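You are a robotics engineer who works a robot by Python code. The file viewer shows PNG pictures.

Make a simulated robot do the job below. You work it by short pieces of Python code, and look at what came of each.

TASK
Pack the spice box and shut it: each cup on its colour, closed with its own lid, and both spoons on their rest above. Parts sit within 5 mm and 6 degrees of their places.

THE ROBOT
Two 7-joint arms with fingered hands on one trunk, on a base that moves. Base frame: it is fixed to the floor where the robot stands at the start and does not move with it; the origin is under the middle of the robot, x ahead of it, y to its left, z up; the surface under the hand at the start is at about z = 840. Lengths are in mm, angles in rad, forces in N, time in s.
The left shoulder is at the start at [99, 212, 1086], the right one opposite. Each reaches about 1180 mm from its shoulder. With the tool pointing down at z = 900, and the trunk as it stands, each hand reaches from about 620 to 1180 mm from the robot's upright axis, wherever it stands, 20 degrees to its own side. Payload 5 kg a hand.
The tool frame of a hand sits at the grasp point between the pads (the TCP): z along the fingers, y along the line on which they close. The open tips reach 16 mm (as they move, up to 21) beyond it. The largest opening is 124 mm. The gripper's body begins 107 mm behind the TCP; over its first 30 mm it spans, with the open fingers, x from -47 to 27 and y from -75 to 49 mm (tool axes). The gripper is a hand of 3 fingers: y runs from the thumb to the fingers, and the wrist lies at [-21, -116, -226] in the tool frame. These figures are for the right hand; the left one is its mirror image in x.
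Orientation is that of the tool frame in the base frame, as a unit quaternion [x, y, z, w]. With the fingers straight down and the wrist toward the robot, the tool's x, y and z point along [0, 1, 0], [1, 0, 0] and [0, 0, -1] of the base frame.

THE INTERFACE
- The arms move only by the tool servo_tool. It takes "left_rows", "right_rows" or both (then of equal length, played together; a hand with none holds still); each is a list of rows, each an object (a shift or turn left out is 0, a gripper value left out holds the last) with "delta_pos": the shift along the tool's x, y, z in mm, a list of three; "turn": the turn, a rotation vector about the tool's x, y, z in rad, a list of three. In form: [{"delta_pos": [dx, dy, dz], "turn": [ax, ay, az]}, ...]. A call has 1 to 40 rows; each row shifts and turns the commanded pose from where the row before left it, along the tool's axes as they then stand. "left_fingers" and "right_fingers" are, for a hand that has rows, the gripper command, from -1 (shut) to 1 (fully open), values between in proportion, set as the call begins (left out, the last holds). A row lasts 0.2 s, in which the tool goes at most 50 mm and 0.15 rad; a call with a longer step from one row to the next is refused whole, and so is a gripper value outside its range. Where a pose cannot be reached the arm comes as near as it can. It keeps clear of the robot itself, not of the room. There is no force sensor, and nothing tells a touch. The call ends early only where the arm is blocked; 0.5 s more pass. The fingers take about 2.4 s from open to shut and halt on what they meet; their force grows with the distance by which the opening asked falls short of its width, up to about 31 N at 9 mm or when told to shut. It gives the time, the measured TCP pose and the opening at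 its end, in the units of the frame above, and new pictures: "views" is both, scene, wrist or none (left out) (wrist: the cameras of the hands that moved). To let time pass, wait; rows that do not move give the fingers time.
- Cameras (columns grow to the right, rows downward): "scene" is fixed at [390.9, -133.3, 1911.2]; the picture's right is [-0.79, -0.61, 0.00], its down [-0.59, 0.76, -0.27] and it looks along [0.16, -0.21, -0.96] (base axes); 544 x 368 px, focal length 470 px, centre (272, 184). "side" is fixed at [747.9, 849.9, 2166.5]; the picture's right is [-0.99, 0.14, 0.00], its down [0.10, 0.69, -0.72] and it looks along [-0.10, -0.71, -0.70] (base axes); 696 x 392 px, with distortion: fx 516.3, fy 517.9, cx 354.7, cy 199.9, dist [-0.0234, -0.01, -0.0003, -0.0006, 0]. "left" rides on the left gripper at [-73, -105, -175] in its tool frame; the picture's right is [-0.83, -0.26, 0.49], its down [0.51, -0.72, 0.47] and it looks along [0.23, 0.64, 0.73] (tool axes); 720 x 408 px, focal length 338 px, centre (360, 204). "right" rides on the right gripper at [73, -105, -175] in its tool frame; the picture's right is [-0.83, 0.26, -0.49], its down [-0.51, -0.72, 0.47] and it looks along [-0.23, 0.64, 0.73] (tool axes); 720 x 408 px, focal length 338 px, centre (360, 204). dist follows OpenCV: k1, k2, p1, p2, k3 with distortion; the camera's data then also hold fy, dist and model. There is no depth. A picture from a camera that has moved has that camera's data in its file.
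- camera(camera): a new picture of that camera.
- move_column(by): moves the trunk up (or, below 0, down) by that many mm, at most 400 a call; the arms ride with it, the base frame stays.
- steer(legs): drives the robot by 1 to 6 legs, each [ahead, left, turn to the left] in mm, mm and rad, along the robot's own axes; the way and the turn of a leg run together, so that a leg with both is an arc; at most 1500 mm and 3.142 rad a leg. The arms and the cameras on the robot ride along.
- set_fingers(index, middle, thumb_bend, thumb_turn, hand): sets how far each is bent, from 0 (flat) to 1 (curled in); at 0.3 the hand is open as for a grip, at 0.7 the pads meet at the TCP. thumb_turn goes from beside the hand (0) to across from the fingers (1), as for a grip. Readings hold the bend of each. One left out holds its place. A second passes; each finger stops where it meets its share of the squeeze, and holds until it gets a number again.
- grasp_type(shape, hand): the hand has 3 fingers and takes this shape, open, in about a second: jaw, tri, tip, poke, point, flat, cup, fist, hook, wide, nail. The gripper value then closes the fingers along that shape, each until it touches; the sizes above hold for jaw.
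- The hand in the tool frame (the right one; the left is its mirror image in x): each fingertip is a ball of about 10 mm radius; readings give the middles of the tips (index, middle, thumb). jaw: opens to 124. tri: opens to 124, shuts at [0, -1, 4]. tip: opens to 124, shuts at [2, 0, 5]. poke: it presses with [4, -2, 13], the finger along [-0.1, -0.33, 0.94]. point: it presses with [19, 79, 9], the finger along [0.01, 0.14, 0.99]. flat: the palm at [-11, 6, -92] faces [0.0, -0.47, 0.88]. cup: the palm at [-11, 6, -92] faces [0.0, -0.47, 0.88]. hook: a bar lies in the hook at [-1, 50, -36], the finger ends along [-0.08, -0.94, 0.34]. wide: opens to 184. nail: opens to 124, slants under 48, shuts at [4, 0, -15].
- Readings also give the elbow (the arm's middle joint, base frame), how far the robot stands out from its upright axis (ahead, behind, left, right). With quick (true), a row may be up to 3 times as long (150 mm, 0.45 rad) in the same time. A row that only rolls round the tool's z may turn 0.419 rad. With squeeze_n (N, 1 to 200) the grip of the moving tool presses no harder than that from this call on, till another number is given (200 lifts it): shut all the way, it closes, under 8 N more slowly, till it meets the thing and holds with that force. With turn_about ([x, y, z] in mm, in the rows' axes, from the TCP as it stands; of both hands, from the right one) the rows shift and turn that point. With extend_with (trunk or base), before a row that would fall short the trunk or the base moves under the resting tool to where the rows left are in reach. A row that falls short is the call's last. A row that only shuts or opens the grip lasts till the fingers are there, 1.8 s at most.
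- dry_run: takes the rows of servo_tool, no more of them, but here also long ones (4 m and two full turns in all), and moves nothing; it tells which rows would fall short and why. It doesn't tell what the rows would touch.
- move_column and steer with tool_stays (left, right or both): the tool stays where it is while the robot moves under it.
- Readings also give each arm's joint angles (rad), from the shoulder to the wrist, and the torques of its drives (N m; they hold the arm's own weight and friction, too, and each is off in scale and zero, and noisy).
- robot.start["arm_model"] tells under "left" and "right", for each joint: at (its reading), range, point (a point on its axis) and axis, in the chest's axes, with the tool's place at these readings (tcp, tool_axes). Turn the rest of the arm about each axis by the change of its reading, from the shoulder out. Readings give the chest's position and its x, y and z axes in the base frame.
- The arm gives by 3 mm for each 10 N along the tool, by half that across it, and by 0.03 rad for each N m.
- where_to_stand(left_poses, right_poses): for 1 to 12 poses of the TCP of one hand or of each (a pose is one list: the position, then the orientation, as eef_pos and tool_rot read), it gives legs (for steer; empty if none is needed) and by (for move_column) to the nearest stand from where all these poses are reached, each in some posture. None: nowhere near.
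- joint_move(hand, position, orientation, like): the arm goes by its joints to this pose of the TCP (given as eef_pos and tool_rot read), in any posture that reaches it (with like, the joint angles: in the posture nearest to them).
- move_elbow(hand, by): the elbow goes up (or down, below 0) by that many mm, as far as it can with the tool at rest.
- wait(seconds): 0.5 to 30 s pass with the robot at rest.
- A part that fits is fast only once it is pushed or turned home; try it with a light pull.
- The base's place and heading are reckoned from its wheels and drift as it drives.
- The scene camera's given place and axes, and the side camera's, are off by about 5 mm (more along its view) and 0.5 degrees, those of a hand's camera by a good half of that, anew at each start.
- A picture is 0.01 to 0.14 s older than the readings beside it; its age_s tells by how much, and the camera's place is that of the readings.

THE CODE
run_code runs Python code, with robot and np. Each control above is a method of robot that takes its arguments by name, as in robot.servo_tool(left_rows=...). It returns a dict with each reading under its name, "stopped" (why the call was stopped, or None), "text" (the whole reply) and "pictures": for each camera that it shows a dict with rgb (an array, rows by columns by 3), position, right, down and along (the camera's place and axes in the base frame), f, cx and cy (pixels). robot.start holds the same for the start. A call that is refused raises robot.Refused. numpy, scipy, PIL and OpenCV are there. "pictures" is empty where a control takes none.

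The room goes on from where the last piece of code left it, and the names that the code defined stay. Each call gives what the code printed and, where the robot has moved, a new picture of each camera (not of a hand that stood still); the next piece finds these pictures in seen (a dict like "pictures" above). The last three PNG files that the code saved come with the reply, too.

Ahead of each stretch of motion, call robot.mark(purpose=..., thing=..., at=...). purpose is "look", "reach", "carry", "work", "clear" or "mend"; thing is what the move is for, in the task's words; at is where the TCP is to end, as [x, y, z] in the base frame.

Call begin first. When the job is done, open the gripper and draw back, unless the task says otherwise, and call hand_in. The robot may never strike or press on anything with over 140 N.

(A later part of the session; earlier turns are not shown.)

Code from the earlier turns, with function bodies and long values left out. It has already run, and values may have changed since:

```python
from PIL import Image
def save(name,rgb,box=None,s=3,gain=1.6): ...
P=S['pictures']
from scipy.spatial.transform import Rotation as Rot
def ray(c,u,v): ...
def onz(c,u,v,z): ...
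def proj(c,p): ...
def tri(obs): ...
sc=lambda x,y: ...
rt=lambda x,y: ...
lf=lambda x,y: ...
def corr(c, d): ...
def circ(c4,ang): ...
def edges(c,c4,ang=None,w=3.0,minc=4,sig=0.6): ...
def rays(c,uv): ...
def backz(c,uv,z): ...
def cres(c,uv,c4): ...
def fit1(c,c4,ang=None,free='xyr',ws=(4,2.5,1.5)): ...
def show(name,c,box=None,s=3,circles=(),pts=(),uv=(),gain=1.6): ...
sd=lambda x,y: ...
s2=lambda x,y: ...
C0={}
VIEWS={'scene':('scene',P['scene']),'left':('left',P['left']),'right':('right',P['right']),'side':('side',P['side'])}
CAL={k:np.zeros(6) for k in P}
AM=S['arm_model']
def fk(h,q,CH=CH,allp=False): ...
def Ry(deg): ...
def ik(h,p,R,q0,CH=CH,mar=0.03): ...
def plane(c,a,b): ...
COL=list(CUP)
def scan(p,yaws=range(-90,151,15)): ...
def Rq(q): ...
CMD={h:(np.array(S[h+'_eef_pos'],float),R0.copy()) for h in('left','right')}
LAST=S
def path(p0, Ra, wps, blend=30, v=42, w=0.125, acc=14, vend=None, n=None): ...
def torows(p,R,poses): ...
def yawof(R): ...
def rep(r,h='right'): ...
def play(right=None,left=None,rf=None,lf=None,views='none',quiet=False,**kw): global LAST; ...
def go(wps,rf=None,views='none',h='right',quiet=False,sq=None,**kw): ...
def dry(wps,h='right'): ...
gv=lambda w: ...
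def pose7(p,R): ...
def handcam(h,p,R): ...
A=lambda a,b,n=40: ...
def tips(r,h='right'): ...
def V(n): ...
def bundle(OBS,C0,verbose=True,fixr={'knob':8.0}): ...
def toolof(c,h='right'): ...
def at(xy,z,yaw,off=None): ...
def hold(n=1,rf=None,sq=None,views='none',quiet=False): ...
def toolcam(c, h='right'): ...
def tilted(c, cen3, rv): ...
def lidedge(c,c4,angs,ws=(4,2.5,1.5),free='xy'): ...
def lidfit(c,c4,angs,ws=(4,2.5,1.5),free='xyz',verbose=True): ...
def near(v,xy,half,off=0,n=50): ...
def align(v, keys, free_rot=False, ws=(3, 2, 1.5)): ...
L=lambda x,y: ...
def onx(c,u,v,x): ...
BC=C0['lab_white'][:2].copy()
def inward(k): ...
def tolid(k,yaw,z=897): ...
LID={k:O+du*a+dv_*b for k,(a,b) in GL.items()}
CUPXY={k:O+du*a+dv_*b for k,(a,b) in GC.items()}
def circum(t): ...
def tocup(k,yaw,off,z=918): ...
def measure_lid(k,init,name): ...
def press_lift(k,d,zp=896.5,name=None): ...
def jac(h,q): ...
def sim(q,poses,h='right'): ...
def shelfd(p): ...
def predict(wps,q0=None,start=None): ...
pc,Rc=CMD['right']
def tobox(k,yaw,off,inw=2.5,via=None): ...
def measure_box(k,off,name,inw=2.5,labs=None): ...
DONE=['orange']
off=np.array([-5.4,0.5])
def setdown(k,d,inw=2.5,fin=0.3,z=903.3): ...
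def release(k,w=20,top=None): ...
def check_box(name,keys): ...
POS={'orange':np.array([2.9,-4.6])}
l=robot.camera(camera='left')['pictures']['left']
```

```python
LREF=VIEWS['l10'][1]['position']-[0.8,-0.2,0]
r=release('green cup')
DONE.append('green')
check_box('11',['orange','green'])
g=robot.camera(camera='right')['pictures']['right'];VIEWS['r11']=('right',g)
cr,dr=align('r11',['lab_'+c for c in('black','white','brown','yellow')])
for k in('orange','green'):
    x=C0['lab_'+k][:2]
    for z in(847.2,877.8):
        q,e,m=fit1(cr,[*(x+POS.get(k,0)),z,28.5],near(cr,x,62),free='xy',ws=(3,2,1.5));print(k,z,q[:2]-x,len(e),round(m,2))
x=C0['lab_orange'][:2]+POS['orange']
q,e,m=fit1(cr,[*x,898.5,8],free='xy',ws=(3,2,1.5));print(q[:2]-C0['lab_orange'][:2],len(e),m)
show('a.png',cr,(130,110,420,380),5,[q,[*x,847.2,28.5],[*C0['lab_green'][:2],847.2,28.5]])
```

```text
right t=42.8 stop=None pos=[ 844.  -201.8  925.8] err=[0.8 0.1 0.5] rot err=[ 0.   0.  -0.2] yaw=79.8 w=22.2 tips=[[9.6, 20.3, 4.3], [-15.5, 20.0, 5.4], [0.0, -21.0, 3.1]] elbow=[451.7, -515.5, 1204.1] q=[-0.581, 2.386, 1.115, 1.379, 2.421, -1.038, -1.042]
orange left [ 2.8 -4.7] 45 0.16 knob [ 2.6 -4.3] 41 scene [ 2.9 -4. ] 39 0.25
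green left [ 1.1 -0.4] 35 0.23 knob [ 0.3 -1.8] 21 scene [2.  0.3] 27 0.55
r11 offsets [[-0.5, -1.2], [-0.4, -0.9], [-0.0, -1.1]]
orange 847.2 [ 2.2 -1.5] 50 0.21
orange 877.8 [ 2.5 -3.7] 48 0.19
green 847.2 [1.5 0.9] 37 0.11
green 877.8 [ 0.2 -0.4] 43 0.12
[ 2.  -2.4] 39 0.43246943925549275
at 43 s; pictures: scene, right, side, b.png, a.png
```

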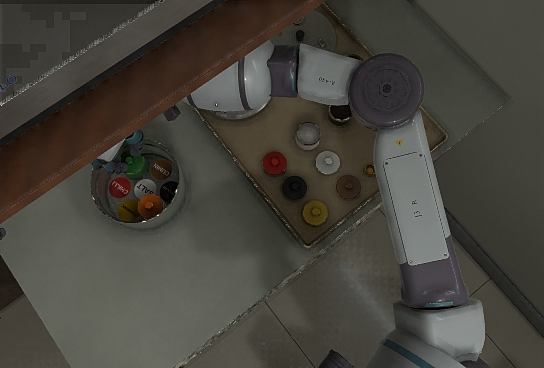

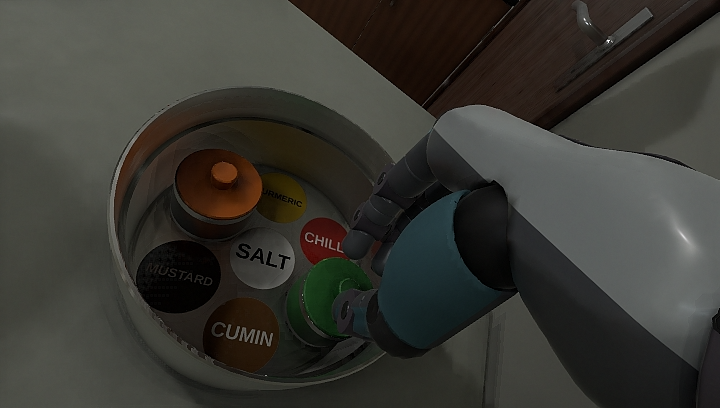

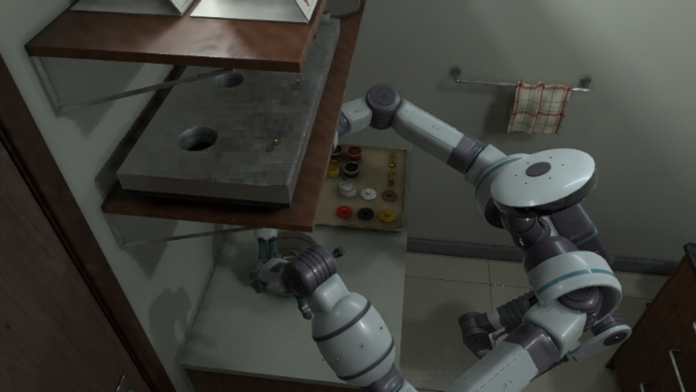

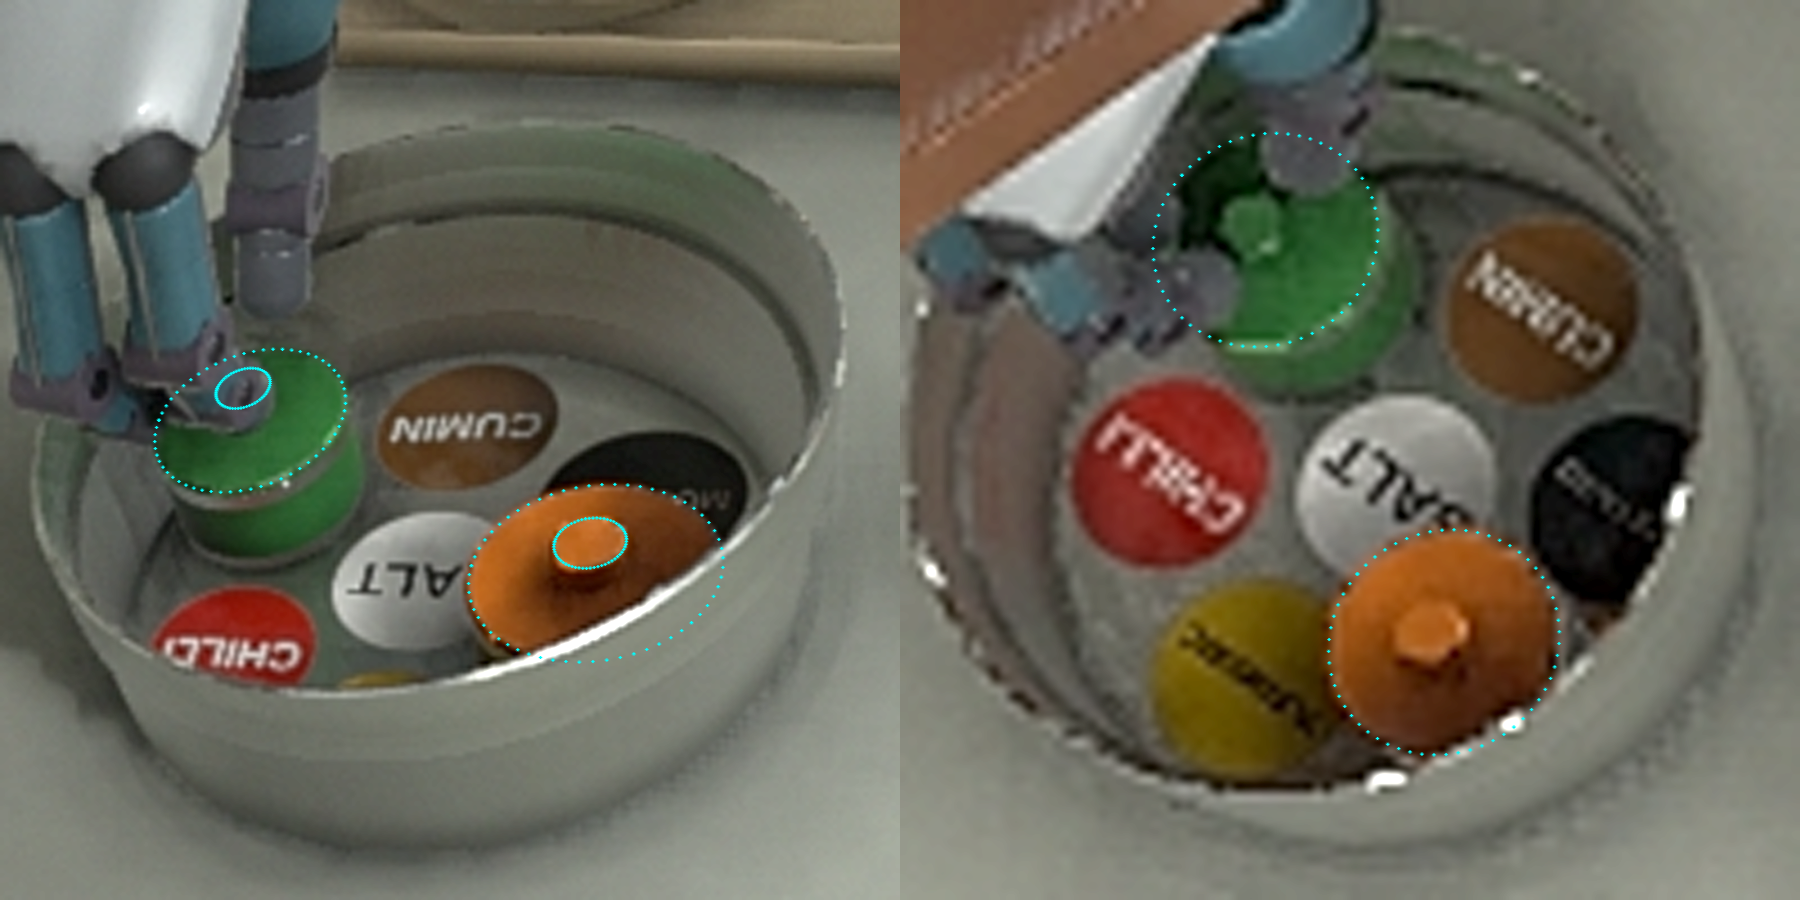

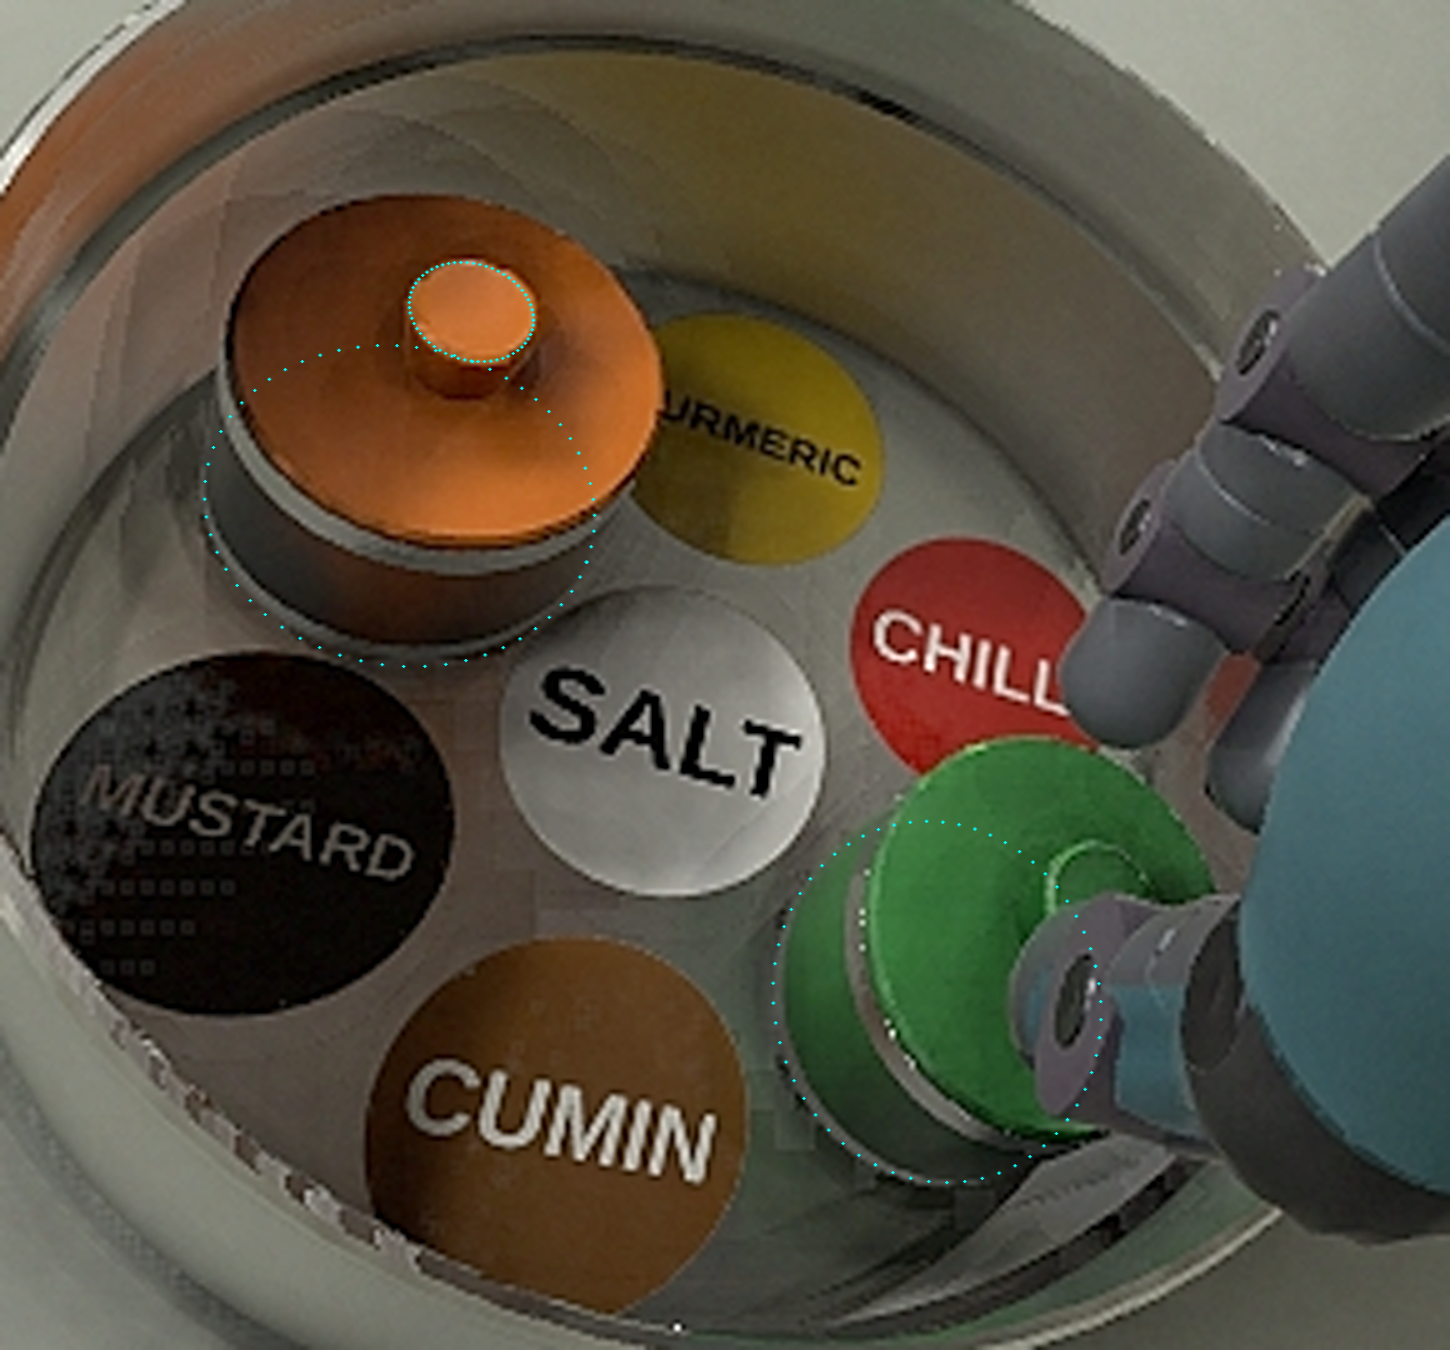

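```python
xo=C0['lab_orange'][:2]+[2.4,-3.7]
offc=np.array([-4.9,1.3])
t=at(xo,904.4,55,offc);pc,Rc=CMD['right']
robot.mark(purpose='mend',thing='orange cup',at=t[0].tolist())
a=pc+[-12,7,17];b=t[0].copy();b[2]=940
r=go([(a,Ry(77)),(b,t[1]),t],rf=gv(25),blend=[10,14],v=28,acc=9,vend=3.5)
r=hold(3,rf=-1,sq=10)
o=circum(r['right_fingertips']);print(o)
```

```text
right t=45.4 stop=None pos=[ 741.6 -148.4  905.9] err=[ 1.  -0.8  1.5] rot err=[-0.2  0.1 -0. ] yaw=55.0 w=25.9 tips=[[7.4, 22.5, 5.0], [-15.7, 21.6, 5.0], [0.0, -23.2, 3.1]] elbow=[388.6, -545.7, 1280.8] q=[-0.283, 2.33, 0.791, 1.894, 2.054, -0.564, -0.208]
right t=47.1 stop=None pos=[ 741.8 -147.1  904.6] err=[1.2 0.5 0.2] rot err=[-0.4 -0.  -0. ] yaw=55.0 w=8.9 tips=[[7.5, 11.7, 3.7], [-16.5, 13.1, 5.5], [0.1, -15.4, 3.9]] elbow=[389.2, -538.6, 1279.9] q=[-0.284, 2.33, 0.789, 1.894, 2.053, -0.564, -0.208]
[-5.2  0.6 16.9]
at 47 s; pictures: scene, right, side
```

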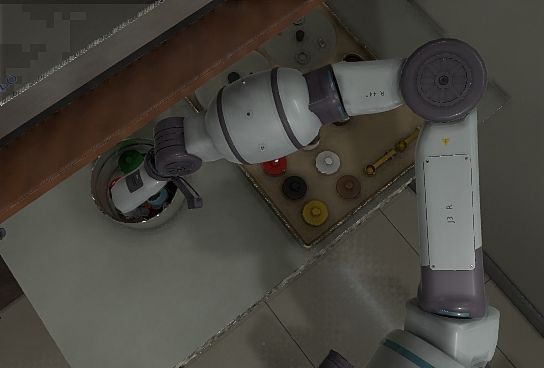

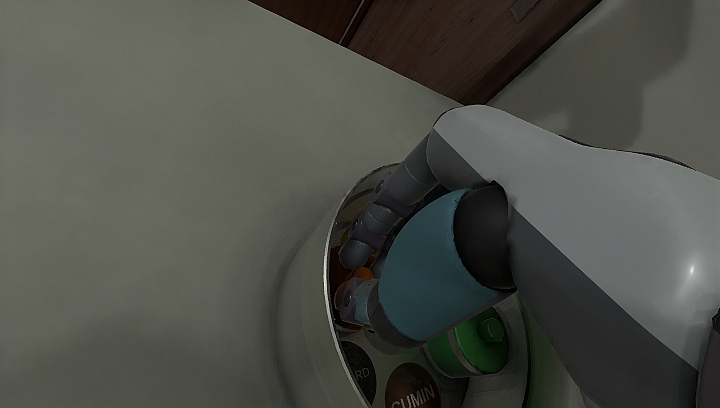

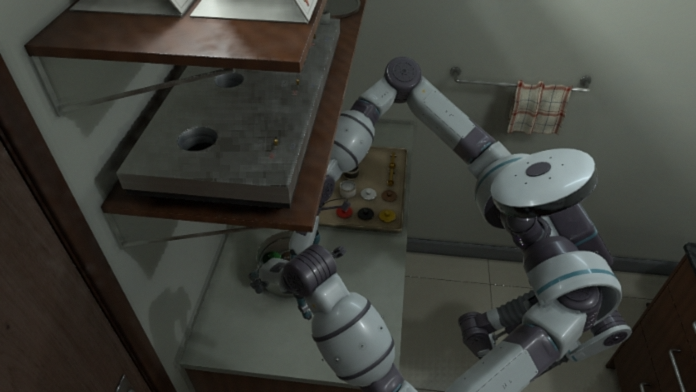

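```python
l=robot.camera(camera='left')['pictures']['left'];VIEWS['l12']=('left',l)
cl=V('l12');cl['position']=cl['position']+(LREF-l['position'])
x=C0['lab_orange'][:2]
show('a.png',cl,(510,100,620,190),10,[[*(x+[2.8,-4.7]),885.5,28.7]],gain=2.5)
g=robot.camera(camera='right')['pictures']['right'];VIEWS['r12']=('right',g)
cr,dr=align('r12',['lab_'+c for c in('black','brown')])
q,e,m=fit1(cr,[*(C0['lab_green'][:2]+[0.8,-0.2]),898.5,8],free='xy',ws=(3,2,1.5));print('green knob',q[:2]-C0['lab_green'][:2],len(e),m)
show('b.png',cr,(310,220,520,408),6,[[*(x+[2.4,-3.7]),898.5,8],[*(x+[2.4,-3.7]),885.5,28.7],q],gain=2.5)
```

```text
r12 offsets [[-0.8, -0.8], [-0.9, -0.6]]
green knob [ 2.  -0.1] 32 0.41982873335802895
at 47 s; pictures: a.png, b.png
```

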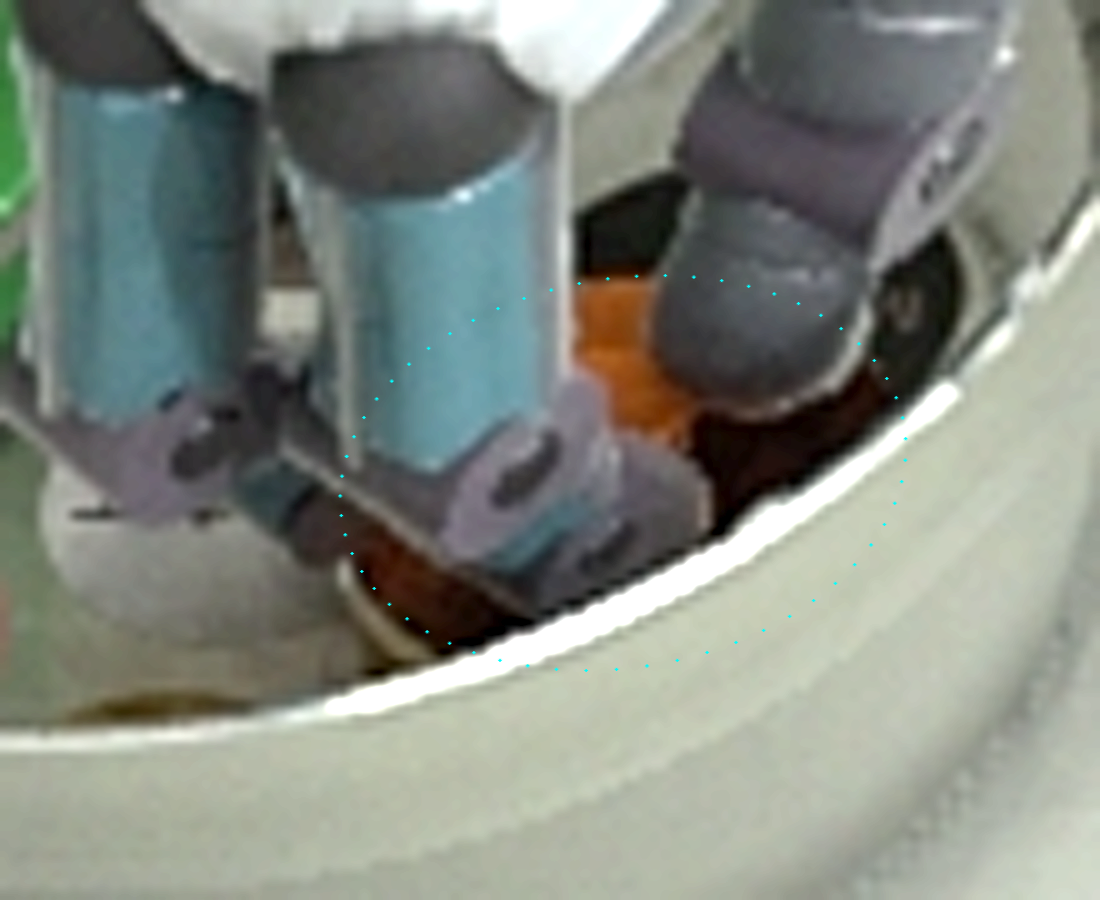

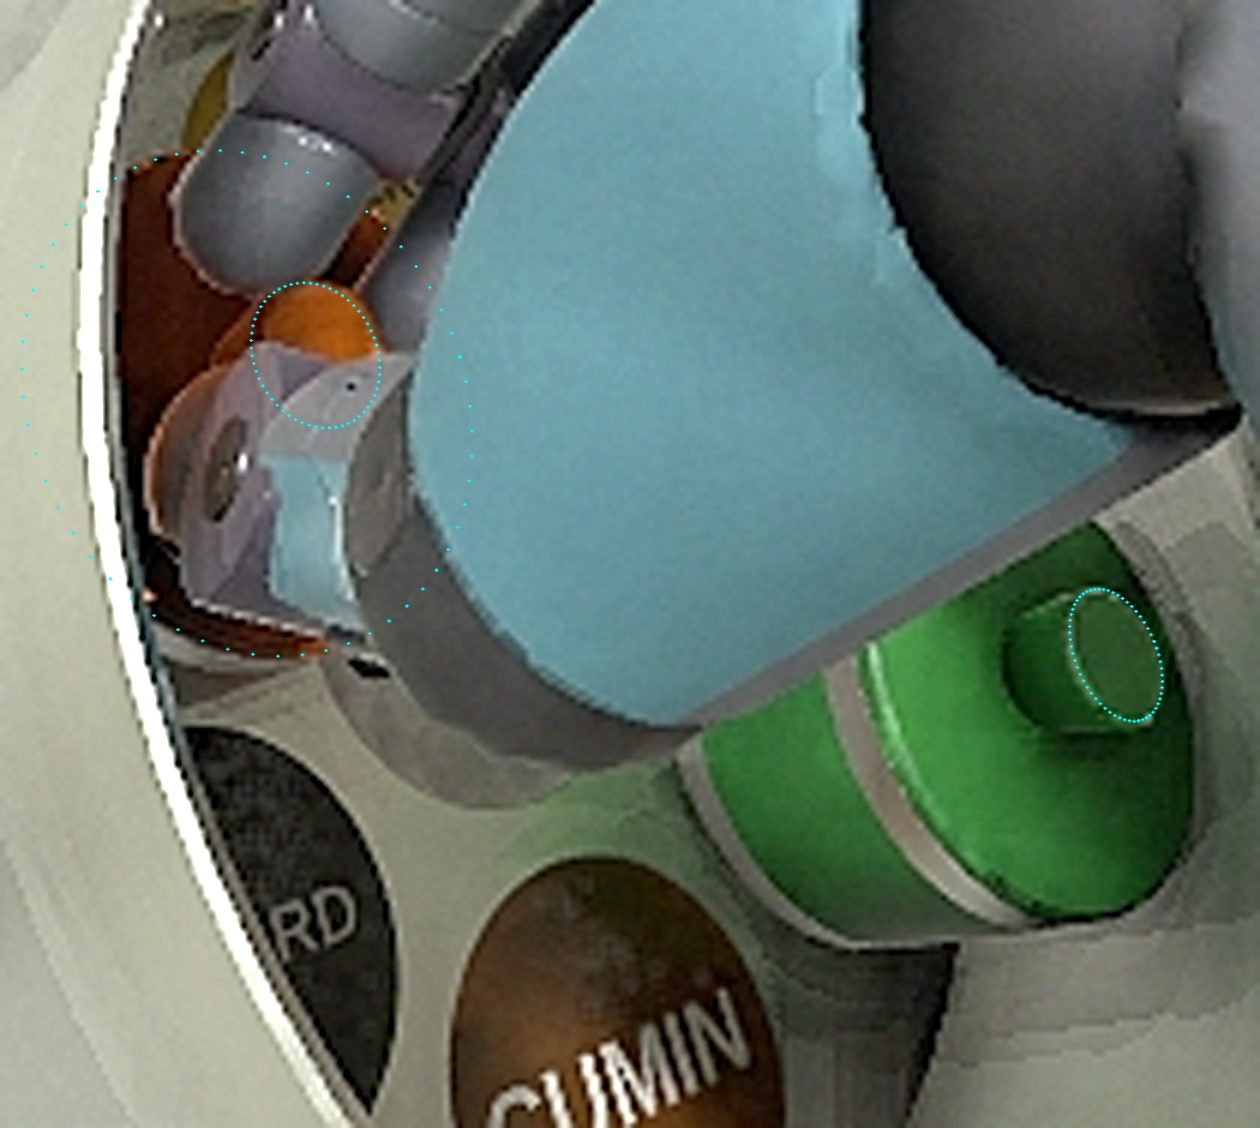

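```python
pc,Rc=CMD['right'];d=np.array([-2.5,3.7,0])
robot.mark(purpose='mend',thing='orange cup',at=(pc+d).tolist())
r=play(right=[(pc+[0,0,2.5],Rc),(pc+d*.5+[0,0,3.5],Rc),(pc+d+[0,0,2],Rc),(pc+d+[0,0,-0.6],Rc)])
r=release('orange cup')
POS={}
check_box('13',['orange','green'])
pc,Rc=CMD['right']
pre=[(np.array([pc[0],pc[1],985]),Rc),at(LID['red'],930,68),at(LID['red'],869,68),at(CUPXY['red'],930,30),at(CUPXY['red'],903,30),at(CUPXY['red'],1000,30)]
for yaw in(-55,-65):
    wp=pre+[at(C0['lab_red'],1000,yaw)]
    predict(wp);dry(wp+[at(C0['lab_red'],903,yaw)])
```

```text
right t=48.5 stop=None pos=[ 739.6 -143.7  905.6] err=[1.5 0.2 1.8] rot err=[-0.4 -0.  -0. ] yaw=55.0 w=6.4 tips=[[7.8, 12.3, 3.3], [-16.5, 13.1, 5.5], [0.4, -14.4, 3.6]] elbow=[393.1, -538.1, 1282.3] q=[-0.281, 2.337, 0.787, 1.901, 2.047, -0.557, -0.194]
right t=50.9 stop=None pos=[ 738.2 -142.8  927. ] err=[0.1 1.1 1.2] rot err=[-0.4 -0.  -0. ] yaw=55.0 w=20.6 tips=[[8.0, 19.8, 4.1], [-15.3, 19.7, 4.4], [0.0, -21.0, 4.2]] elbow=[386.8, -539.1, 1286.2] q=[-0.258, 2.332, 0.805, 1.897, 2.068, -0.592, -0.197]
orange left [ 2.2 -0.3] 31 0.23 knob [ 1.9 -1.2] 14 scene [2.1 2.1] 25 0.45
green left [ 1.6 -0.6] 38 0.24 knob [2.6 0. ] 27 scene [1.7 0.4] 37 0.31
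q [-0.4, 2.69, 1.08, 1.57, 1.46, -1.6, 1.97] elbow [ 488.3 -392.1 1301.2] shelf dist 121
right hand would fall short: row 7, 8 (row 7: joint 2 at its end (1 is at the shoulder); short by 22.0 mm and 0.052 rad; another posture of the arm reaches the last pose; with extend_with the robot looks for a place from which the rows are in reach)
right fingertips at the last pose, as now bent (base frame): [[870.0, -150.0, 900.0], [852.0, -164.0, 899.0], [841.0, -122.0, 900.0]]
q [-0.42, 2.73, 1.09, 1.51, 1.51, -1.69, 2.09] elbow [ 497.9 -375.4 1296.9] shelf dist 123
right hand would fall short: row 7, 8 (row 7: joint 2 at its end (1 is at the shoulder); short by 36.0 mm and 0.087 rad; another posture of the arm reaches the last pose; with extend_with the robot looks for a place from which the rows are in reach)
right fingertips at the last pose, as now bent (base frame): [[868.0, -154.0, 900.0], [848.0, -164.0, 899.0], [844.0, -121.0, 900.0]]
at 51 s; pictures: scene, right, side, b.png
```

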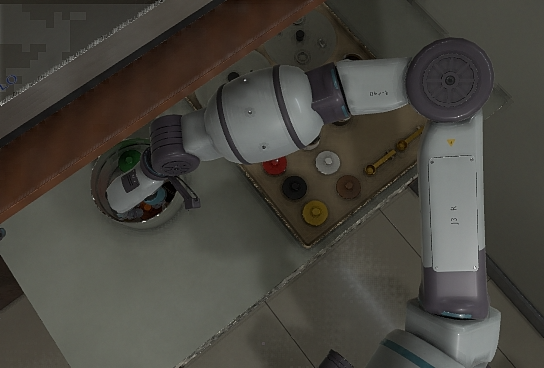

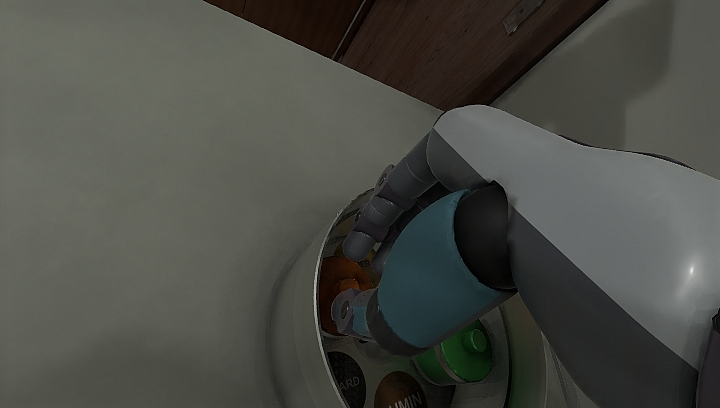

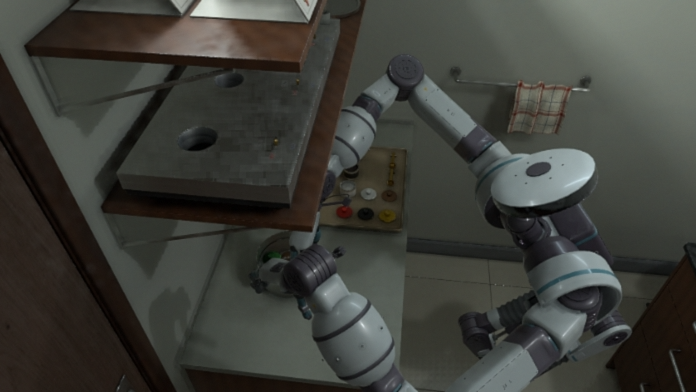

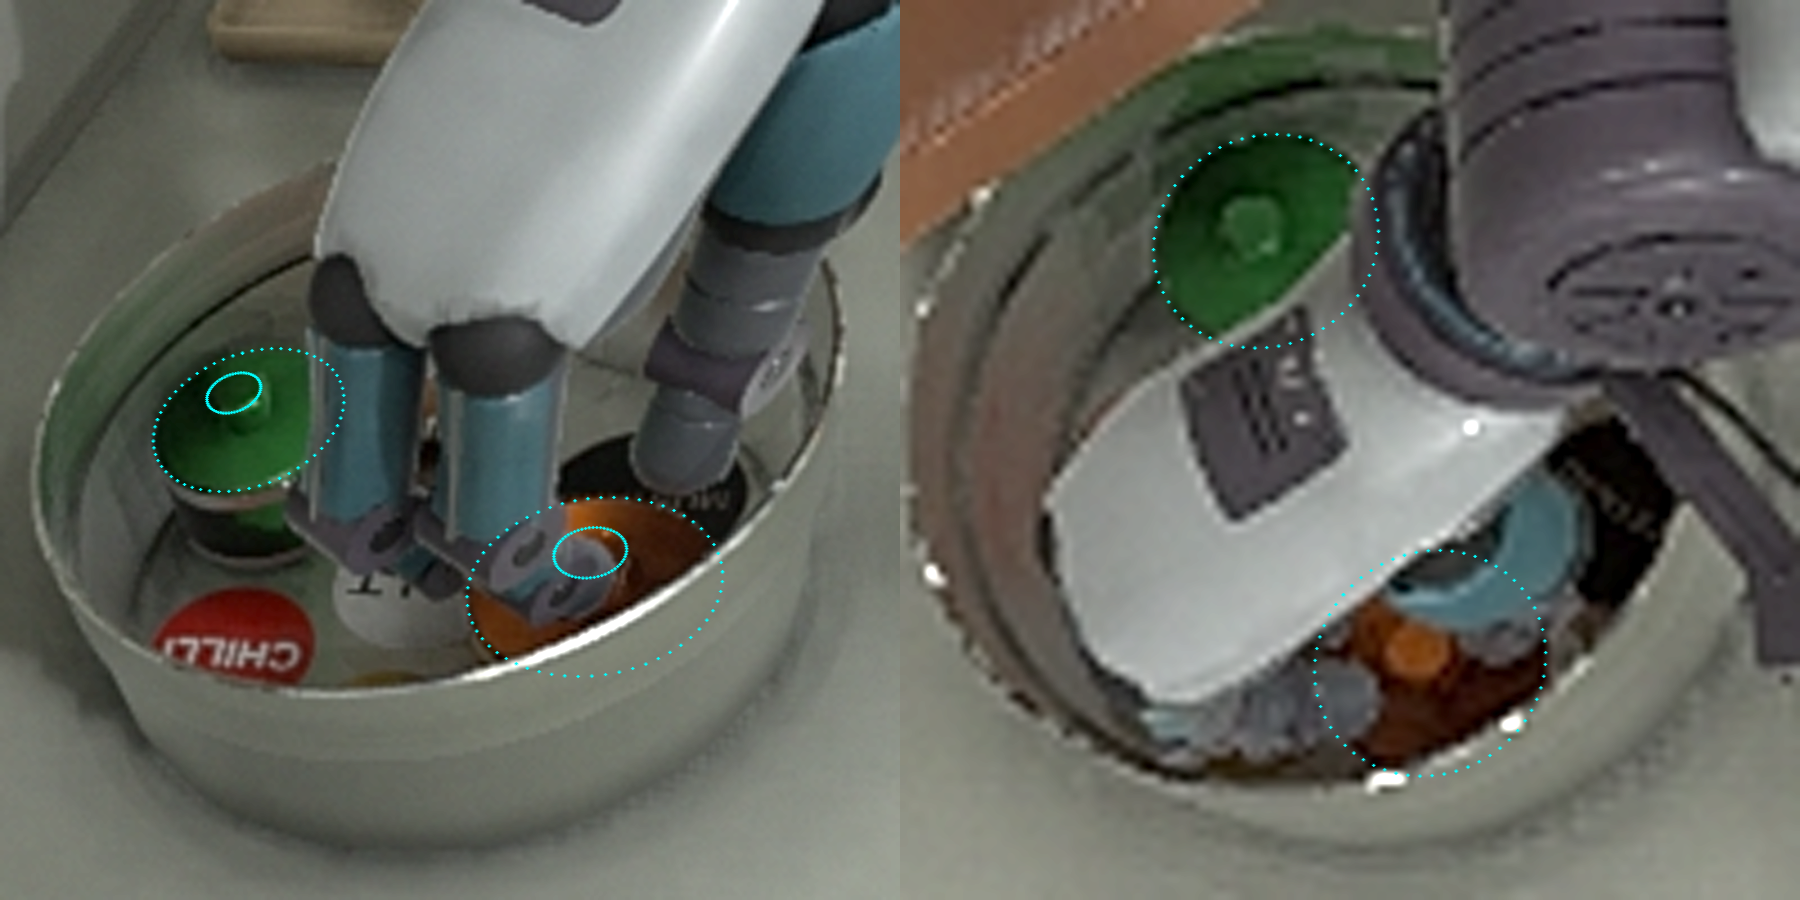

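```python
def ikm(p,R,q0,sh):
    return ik('right',np.array(p,float)-sh,R,q0,mar=0.02)
q0=np.array([-0.4,2.5,1.08,1.57,1.46,-1.6,1.97])
for sh in([0,0,0],[0,50,0],[0,80,0],[0,110,0]):
    sh=np.array(sh,float)
    print(sh,[(y,z,round(float(ikm(at(C0['lab_red'],z,y)[0],Ry(y),q0,sh)[1]),1)) for y in(-40,-50,-60,-70) for z in(904,1000)])
pc,Rc=CMD['right']
for sh in([0,80,0],[0,100,0]):
  sh=np.array(sh,float);print(sh)
  for k,yl,yc,yb in[('red',68,40,-64),('yellow',68,50,-8),('black',68,68,112),('black',68,40,-30),('brown',68,50,25),('white',68,68,50)]:
    wp=[(np.array([pc[0],pc[1],985]),Rc),at(LID[k],930,yl),at(LID[k],869,yl),at(CUPXY[k],930,yc),at(CUPXY[k],903,yc),at(CUPXY[k],1000,yc),at(C0['lab_'+k],1000,yb),at(C0['lab_'+k],904,yb)]
    q1,_=ikm(pc,Rc,np.array(LAST['right_joint angles']),sh)
    qs_=np.array(sim(q1,path(pc-sh,Rc,[(p-sh,R) for p,R in wp],v=25,w=.08)))
    lo,hi=np.array(AM['right']['range']).T
    m=min(min(shelfd(x+sh) for x in fk('right',q,allp=True)[2][3:]) for q in qs_)
    print(k,yb,'margin',np.round(np.minimum(qs_-lo,hi-qs_).min(0),2).tolist(),'shelf',round(m))
for u,v,z in[(686,245,900),(612,372,0),(650,310,450)]: print('cabinet',onz(V('side'),u,v,z))
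print(LAST['stands out'])
```

```text
[0. 0. 0.] [(-40, 904, 0.0), (-40, 1000, 2.3), (-50, 904, 12.1), (-50, 1000, 17.6), (-60, 904, 27.1), (-60, 1000, 32.6), (-70, 904, 41.4), (-70, 1000, 47.1)]
[ 0. 50.  0.] [(-40, 904, 0.0), (-40, 1000, 0.0), (-50, 904, 0.0), (-50, 1000, 0.0), (-60, 904, 0.0), (-60, 1000, 1.6), (-70, 904, 10.2), (-70, 1000, 16.3)]
[ 0. 80.  0.] [(-40, 904, 0.0), (-40, 1000, 0.0), (-50, 904, 0.0), (-50, 1000, 0.0), (-60, 904, 0.0), (-60, 1000, 0.0), (-70, 904, 0.0), (-70, 1000, 0.0)]
[  0. 110.   0.] [(-40, 904, 0.0), (-40, 1000, 0.0), (-50, 904, 0.0), (-50, 1000, 0.0), (-60, 904, 0.0), (-60, 1000, 0.0), (-70, 904, 0.0), (-70, 1000, 0.0)]
[ 0. 80.  0.]
red -64 margin [0.66, -0.03, 1.43, 0.51, 0.7, 0.35, 0.9] shelf 130
yellow -8 margin [0.91, 0.08, 1.63, 0.29, 0.71, 0.44, 1.51] shelf 129
black 112 margin [0.7, 0.28, 1.63, 0.46, 0.25, 0.28, 1.36] shelf 159
black -30 margin [0.84, 0.33, 1.51, 0.42, 0.71, 0.44, 1.31] shelf 179
brown 25 margin [0.9, 0.34, 1.51, 0.42, 0.71, 0.25, 1.75] shelf 163
white 50 margin [0.86, 0.31, 1.63, 0.54, 0.61, 0.39, 1.93] shelf 157
[  0. 100.   0.]
red -64 margin [0.66, 0.0, 1.44, 0.54, 0.69, 0.34, 0.92] shelf 134
yellow -8 margin [0.91, 0.12, 1.61, 0.33, 0.7, 0.41, 1.55] shelf 137
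black 112 margin [0.7, 0.29, 1.64, 0.5, 0.26, 0.27, 1.34] shelf 163
black -30 margin [0.84, 0.37, 1.51, 0.44, 0.7, 0.43, 1.34] shelf 185
brown 25 margin [0.91, 0.37, 1.5, 0.45, 0.67, 0.23, 1.68] shelf 171
white 50 margin [0.85, 0.34, 1.62, 0.57, 0.61, 0.37, 1.89] shelf 165
cabinet [-484.4  -54.1  900. ]
cabinet [-573.4  -58.8    0. ]
cabinet [-577.5  -89.8  450. ]
[893.0, 297.0, 547.0, 637.0]
at 51 s; pictures: none, as the robot has not moved
```

```python
pc,Rc=CMD['right'];t=at(LID['red'],925,68,offc)
robot.mark(purpose='reach',thing='red lid',at=t[0].tolist())
b=t[0].copy();b[2]=960
r=go([(np.array([pc[0],pc[1],985]),Rc),(b,t[1]),t],rf=gv(26),blend=[30,25],v=45,acc=12)
before={k:robot.camera(camera=k)['pictures'][k] for k in('right','left')}
r=robot.steer(legs=[[0,100,0]],tool_stays='both');LAST=r
print(r['text'][:1500])
rep(r,'right');rep(r,'left')
```

```text
right t=53.8 stop=None pos=[ 587.3 -407.   926.1] err=[ 1.3 -0.3  1.1] rot err=[ 0.   0.  -0.3] yaw=67.7 w=25.4 tips=[[8.6, 22.6, 4.7], [-15.0, 23.4, 5.4], [0.1, -24.4, 3.0]] elbow=[153.4, -687.5, 1115.3] q=[-0.038, 1.637, 0.771, 1.99, 2.105, -1.164, -0.796]
time: 56.7
left_eef_pos: [805.1, 106.2, 1100.7]
left_tool_rot: [0.923, 0.386, 0.001, -0.002]
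left_width: 123.8
left_shape: jaw
left_bend: [0.3, 0.3, 0.3, 0.97]
left_fingertips: [[-8.5, 70.9, 3.8], [15.3, 71.4, 5.5], [0.2, -72.5, 2.4]]
left_joint angles: [2.049, 0.421, -0.803, 1.604, 1.241, -1.651, 0.218]
left_joint torques: [41.73, -1.9, 11.24, 7.45, -0.11, 1.03, -0.15]
left_elbow: [542.4, 483.6, 1046.2]
right_eef_pos: [588.0, -406.1, 926.1]
right_tool_rot: [0.192, 0.981, 0.001, 0.0]
right_width: 25.4
right_shape: jaw
right_bend: [0.62, 0.62, 0.62, 1.0]
right_fingertips: [[8.6, 22.6, 4.7], [-15.0, 23.4, 5.4], [0.1, -24.4, 3.0]]
right_joint angles: [0.007, 1.555, 0.768, 1.817, 2.121, -1.332, -0.97]
right_joint torques: [27.4, 41.69, 12.72, -1.56, 1.4, 1.07, 0.41]
right_elbow: [130.9, -591.8, 1087.3]
trunk travel left (down, up): [-277.0, 287.0]
robot x, y, heading: [-1.2, 95.9, 0.004]
stands out: [893.0, 297.0, 478.0, 781.0]
chest position: [81.4, 98.7, 1099.6]
chest axes: [[0.8082, 0.0019, -0.589], [-0.002, 1.0, 0.0004], [0.589, 0.0009, 0.8082]]
right t=56.7 stop=None pos=[ 588.  -406.1  926.1] err=[2.  0.6 1.1] rot err=[ 0.1 -0.  -0.1] yaw=67.9 w=25.4 tips=[[8.6, 22.6, 4.7], [-15.0, 23.4, 5.4], [0.1, -24.4, 3.0]] elbow=[130.9, -591.8, 1087.3] q=[0.007, 1.555, 0.768, 1.817, 2.121, -1.332, -0.97]
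left t=56.7 stop=None pos=[ 805.1  106.2 1100.7] err=[0.1 1.2 0.7] rot err=[ 0.3 -0.   0.4] yaw=-44.6 w=123.8 tips=[[-8.5, 70.9, 3.8], [15.3, 71.4, 5.5], [0.2, -72.5, 2.4]] elbow=[542.4, 483.6, 1046.2] q=[2.049, 0.421, -0.803, 1.604, 1.241, -1.651, 0.218]
at 57 s; pictures: scene, right, side
```

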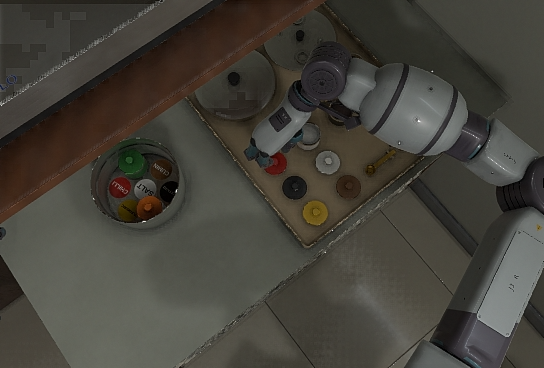

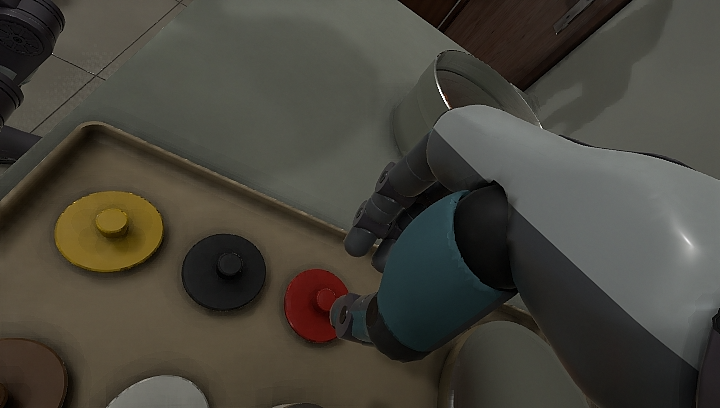

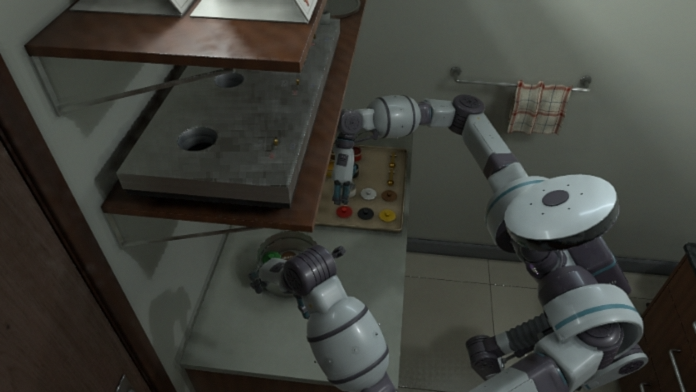

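```python
after={k:robot.camera(camera=k)['pictures'][k] for k in('right','left')}
VIEWS['rb']=('right',before['right']);VIEWS['ra']=('right',after['right']);VIEWS['lb']=('left',before['left']);VIEWS['la']=('left',after['left'])
for v in('rb','ra'):
    print(v,toolof(VIEWS[v][1])[0]-CMD['right'][0],np.degrees(Rot.from_matrix(toolof(VIEWS[v][1])[1]@CMD['right'][1].T).as_rotvec()).round(2).tolist())
    for k in('yellow','black','red'):
        q,e,m=fit1(V(v),[*LID[k],850.6,28.8],free='xy',ws=(5,3,1.5));q2,e2,m2=fit1(V(v),[*q[:2],864.5,8],free='xy',ws=(2,1.5));print(' ',k,q[:2]-LID[k],len(e),round(m,2),q2[:2]-LID[k])
for v in('lb','la'):
    align(v,['lab_'+k for k in('red','white','brown','black')]);print(VIEWS[v][1]['position'])
print(after['left']['position']-before['left']['position'])
```

```text
rb [-0.9 -0.7  0.7] [0.08, -0.05, -0.12]
  yellow [-1.3 -0.9] 42 0.29 [-1.6 -1.1]
  black [-1.2 -1. ] 45 0.37 [-2.1 -1. ]
  red [-1.1 -0.6] 32 0.2 [-2.1 -0.7]
ra [0.2 0.1 2.2] [0.05, -0.06, -0.09]
  yellow [-1.3  1.1] 40 0.24 [-1.3  1.2]
  black [-0.6  1.1] 32 0.46 [-1.1  1.1]
  red [-0.3  1.2] 34 0.29 [-0.8  1.1]
lb offsets [[0.8, 0.1], [1.1, -0.0], [0.8, -0.0], [0.8, -0.0]]
[ 680.5  127.3 1276.5]
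la offsets [[0.8, 1.0], [0.9, 0.7], [0.7, 0.8], [0.7, 0.9]]
[ 680.7  127.6 1276.2]
[ 0.2  0.3 -0.3]
at 57 s; pictures: none, as the robot has not moved
```

```python
SH=np.array([0.1,1.1])
for k in COL: LID[k]=LID[k]+SH;CUPXY[k]=CUPXY[k]+SH
for k in C0: C0[k][:2]+=SH
BC=C0['lab_white'][:2].copy()
CH=(np.array(r['chest position']),np.array(r['chest axes']).T);fk.__defaults__=(CH,False);ik.__defaults__=(CH,0.03)
_,d=align('la',['lab_'+k for k in('red','white','brown','black')]);LREF=VIEWS['la'][1]['position']-[*d,0]
Ms=np.stack([P['scene'][k] for k in('right','down','along')],1);CAL['scene'][:3]+=Ms.T@[*SH,0]
Ms=np.stack([P['side'][k] for k in('right','down','along')],1);CAL['side'][:3]+=Ms.T@[*SH,0]
def grab(k,yaw,z=868.8):
    t=at(LID[k],z,yaw,[-4.8,1.2])
    robot.mark(purpose='reach',thing=k+' lid',at=t[0].tolist())
    return go([t],v=18,acc=8,vend=3.5)
r=grab('red',68)
r=hold(3,rf=-1,sq=10)
off=circum(r['right_fingertips']);print(off)
```

```text
la offsets [[0.7, -0.1], [0.8, -0.4], [0.6, -0.3], [0.6, -0.2]]
right t=58.2 stop=None pos=[ 589.1 -406.1  868.3] err=[ 2.9 -0.6 -0.5] rot err=[ 0.   0.  -0.1] yaw=67.9 w=25.4 tips=[[8.6, 22.6, 4.7], [-15.0, 23.4, 5.4], [0.1, -24.4, 3.0]] elbow=[127.0, -590.9, 1080.5] q=[-0.035, 1.545, 0.696, 1.827, 2.1, -1.239, -1.026]
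right t=59.9 stop=None pos=[ 589.  -406.1  868.8] err=[ 2.8 -0.6  0. ] rot err=[ 0.   0.  -0.1] yaw=67.9 w=7.0 tips=[[7.9, 14.2, 4.8], [-16.6, 12.6, 4.9], [0.3, -13.4, 4.2]] elbow=[127.0, -590.9, 1080.5] q=[-0.035, 1.543, 0.696, 1.827, 2.1, -1.239, -1.026]
[-3.6  2.5 16.4]
at 60 s; pictures: scene, right, side
```

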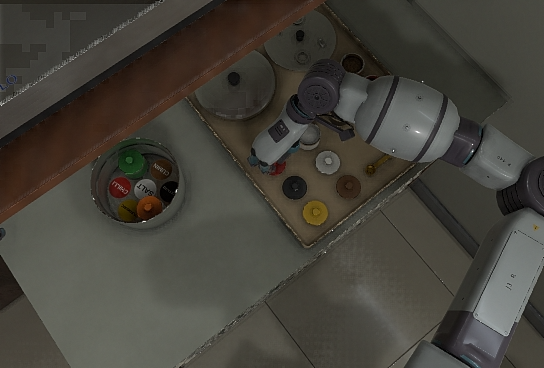

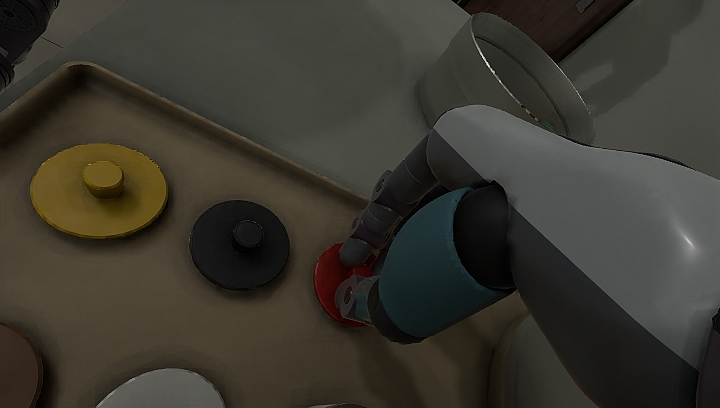

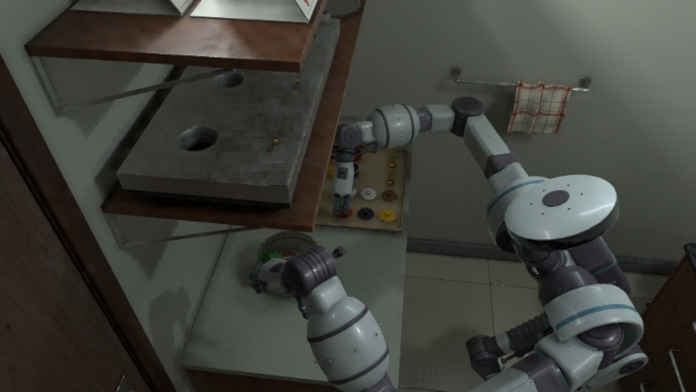

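```python
r=tocup('red',20,[-5.3,2.5])
c4,lw,est=measure_lid('red',off,'r14')
```

```text
right t=63.2 stop=None pos=[ 509.5 -691.4  919.6] err=[0.9 0.8 1.6] rot err=[-0.1  0.1  0. ] yaw=20.0 w=6.3 tips=[[7.9, 14.2, 4.8], [-14.3, 13.2, 5.2], [0.3, -13.4, 4.2]] elbow=[43.2, -574.6, 969.0] q=[0.047, 1.23, 1.082, 1.534, 1.648, -1.501, -0.639]
level fit [-3.4  0.7 18.1 28.8] 71 0.19 | tilt fit [-3.6  1.1 18.6] [-1.8  0. ] sd [0.1 0.2 0.4 0.4 0.6]
cup edge 877.6 [ 0.8 -0.2] 44 0.2
cup edge 847.2 [-0.5 -0.1] 48 0.21
tool [-0.9  0.5  1.8] lid world [ 509.5 -694.5  901.7] lid-grid [-3.3  1.8] tips [-2.7  2.3 16. ]
at 63 s; pictures: scene, right, side, a.png
```

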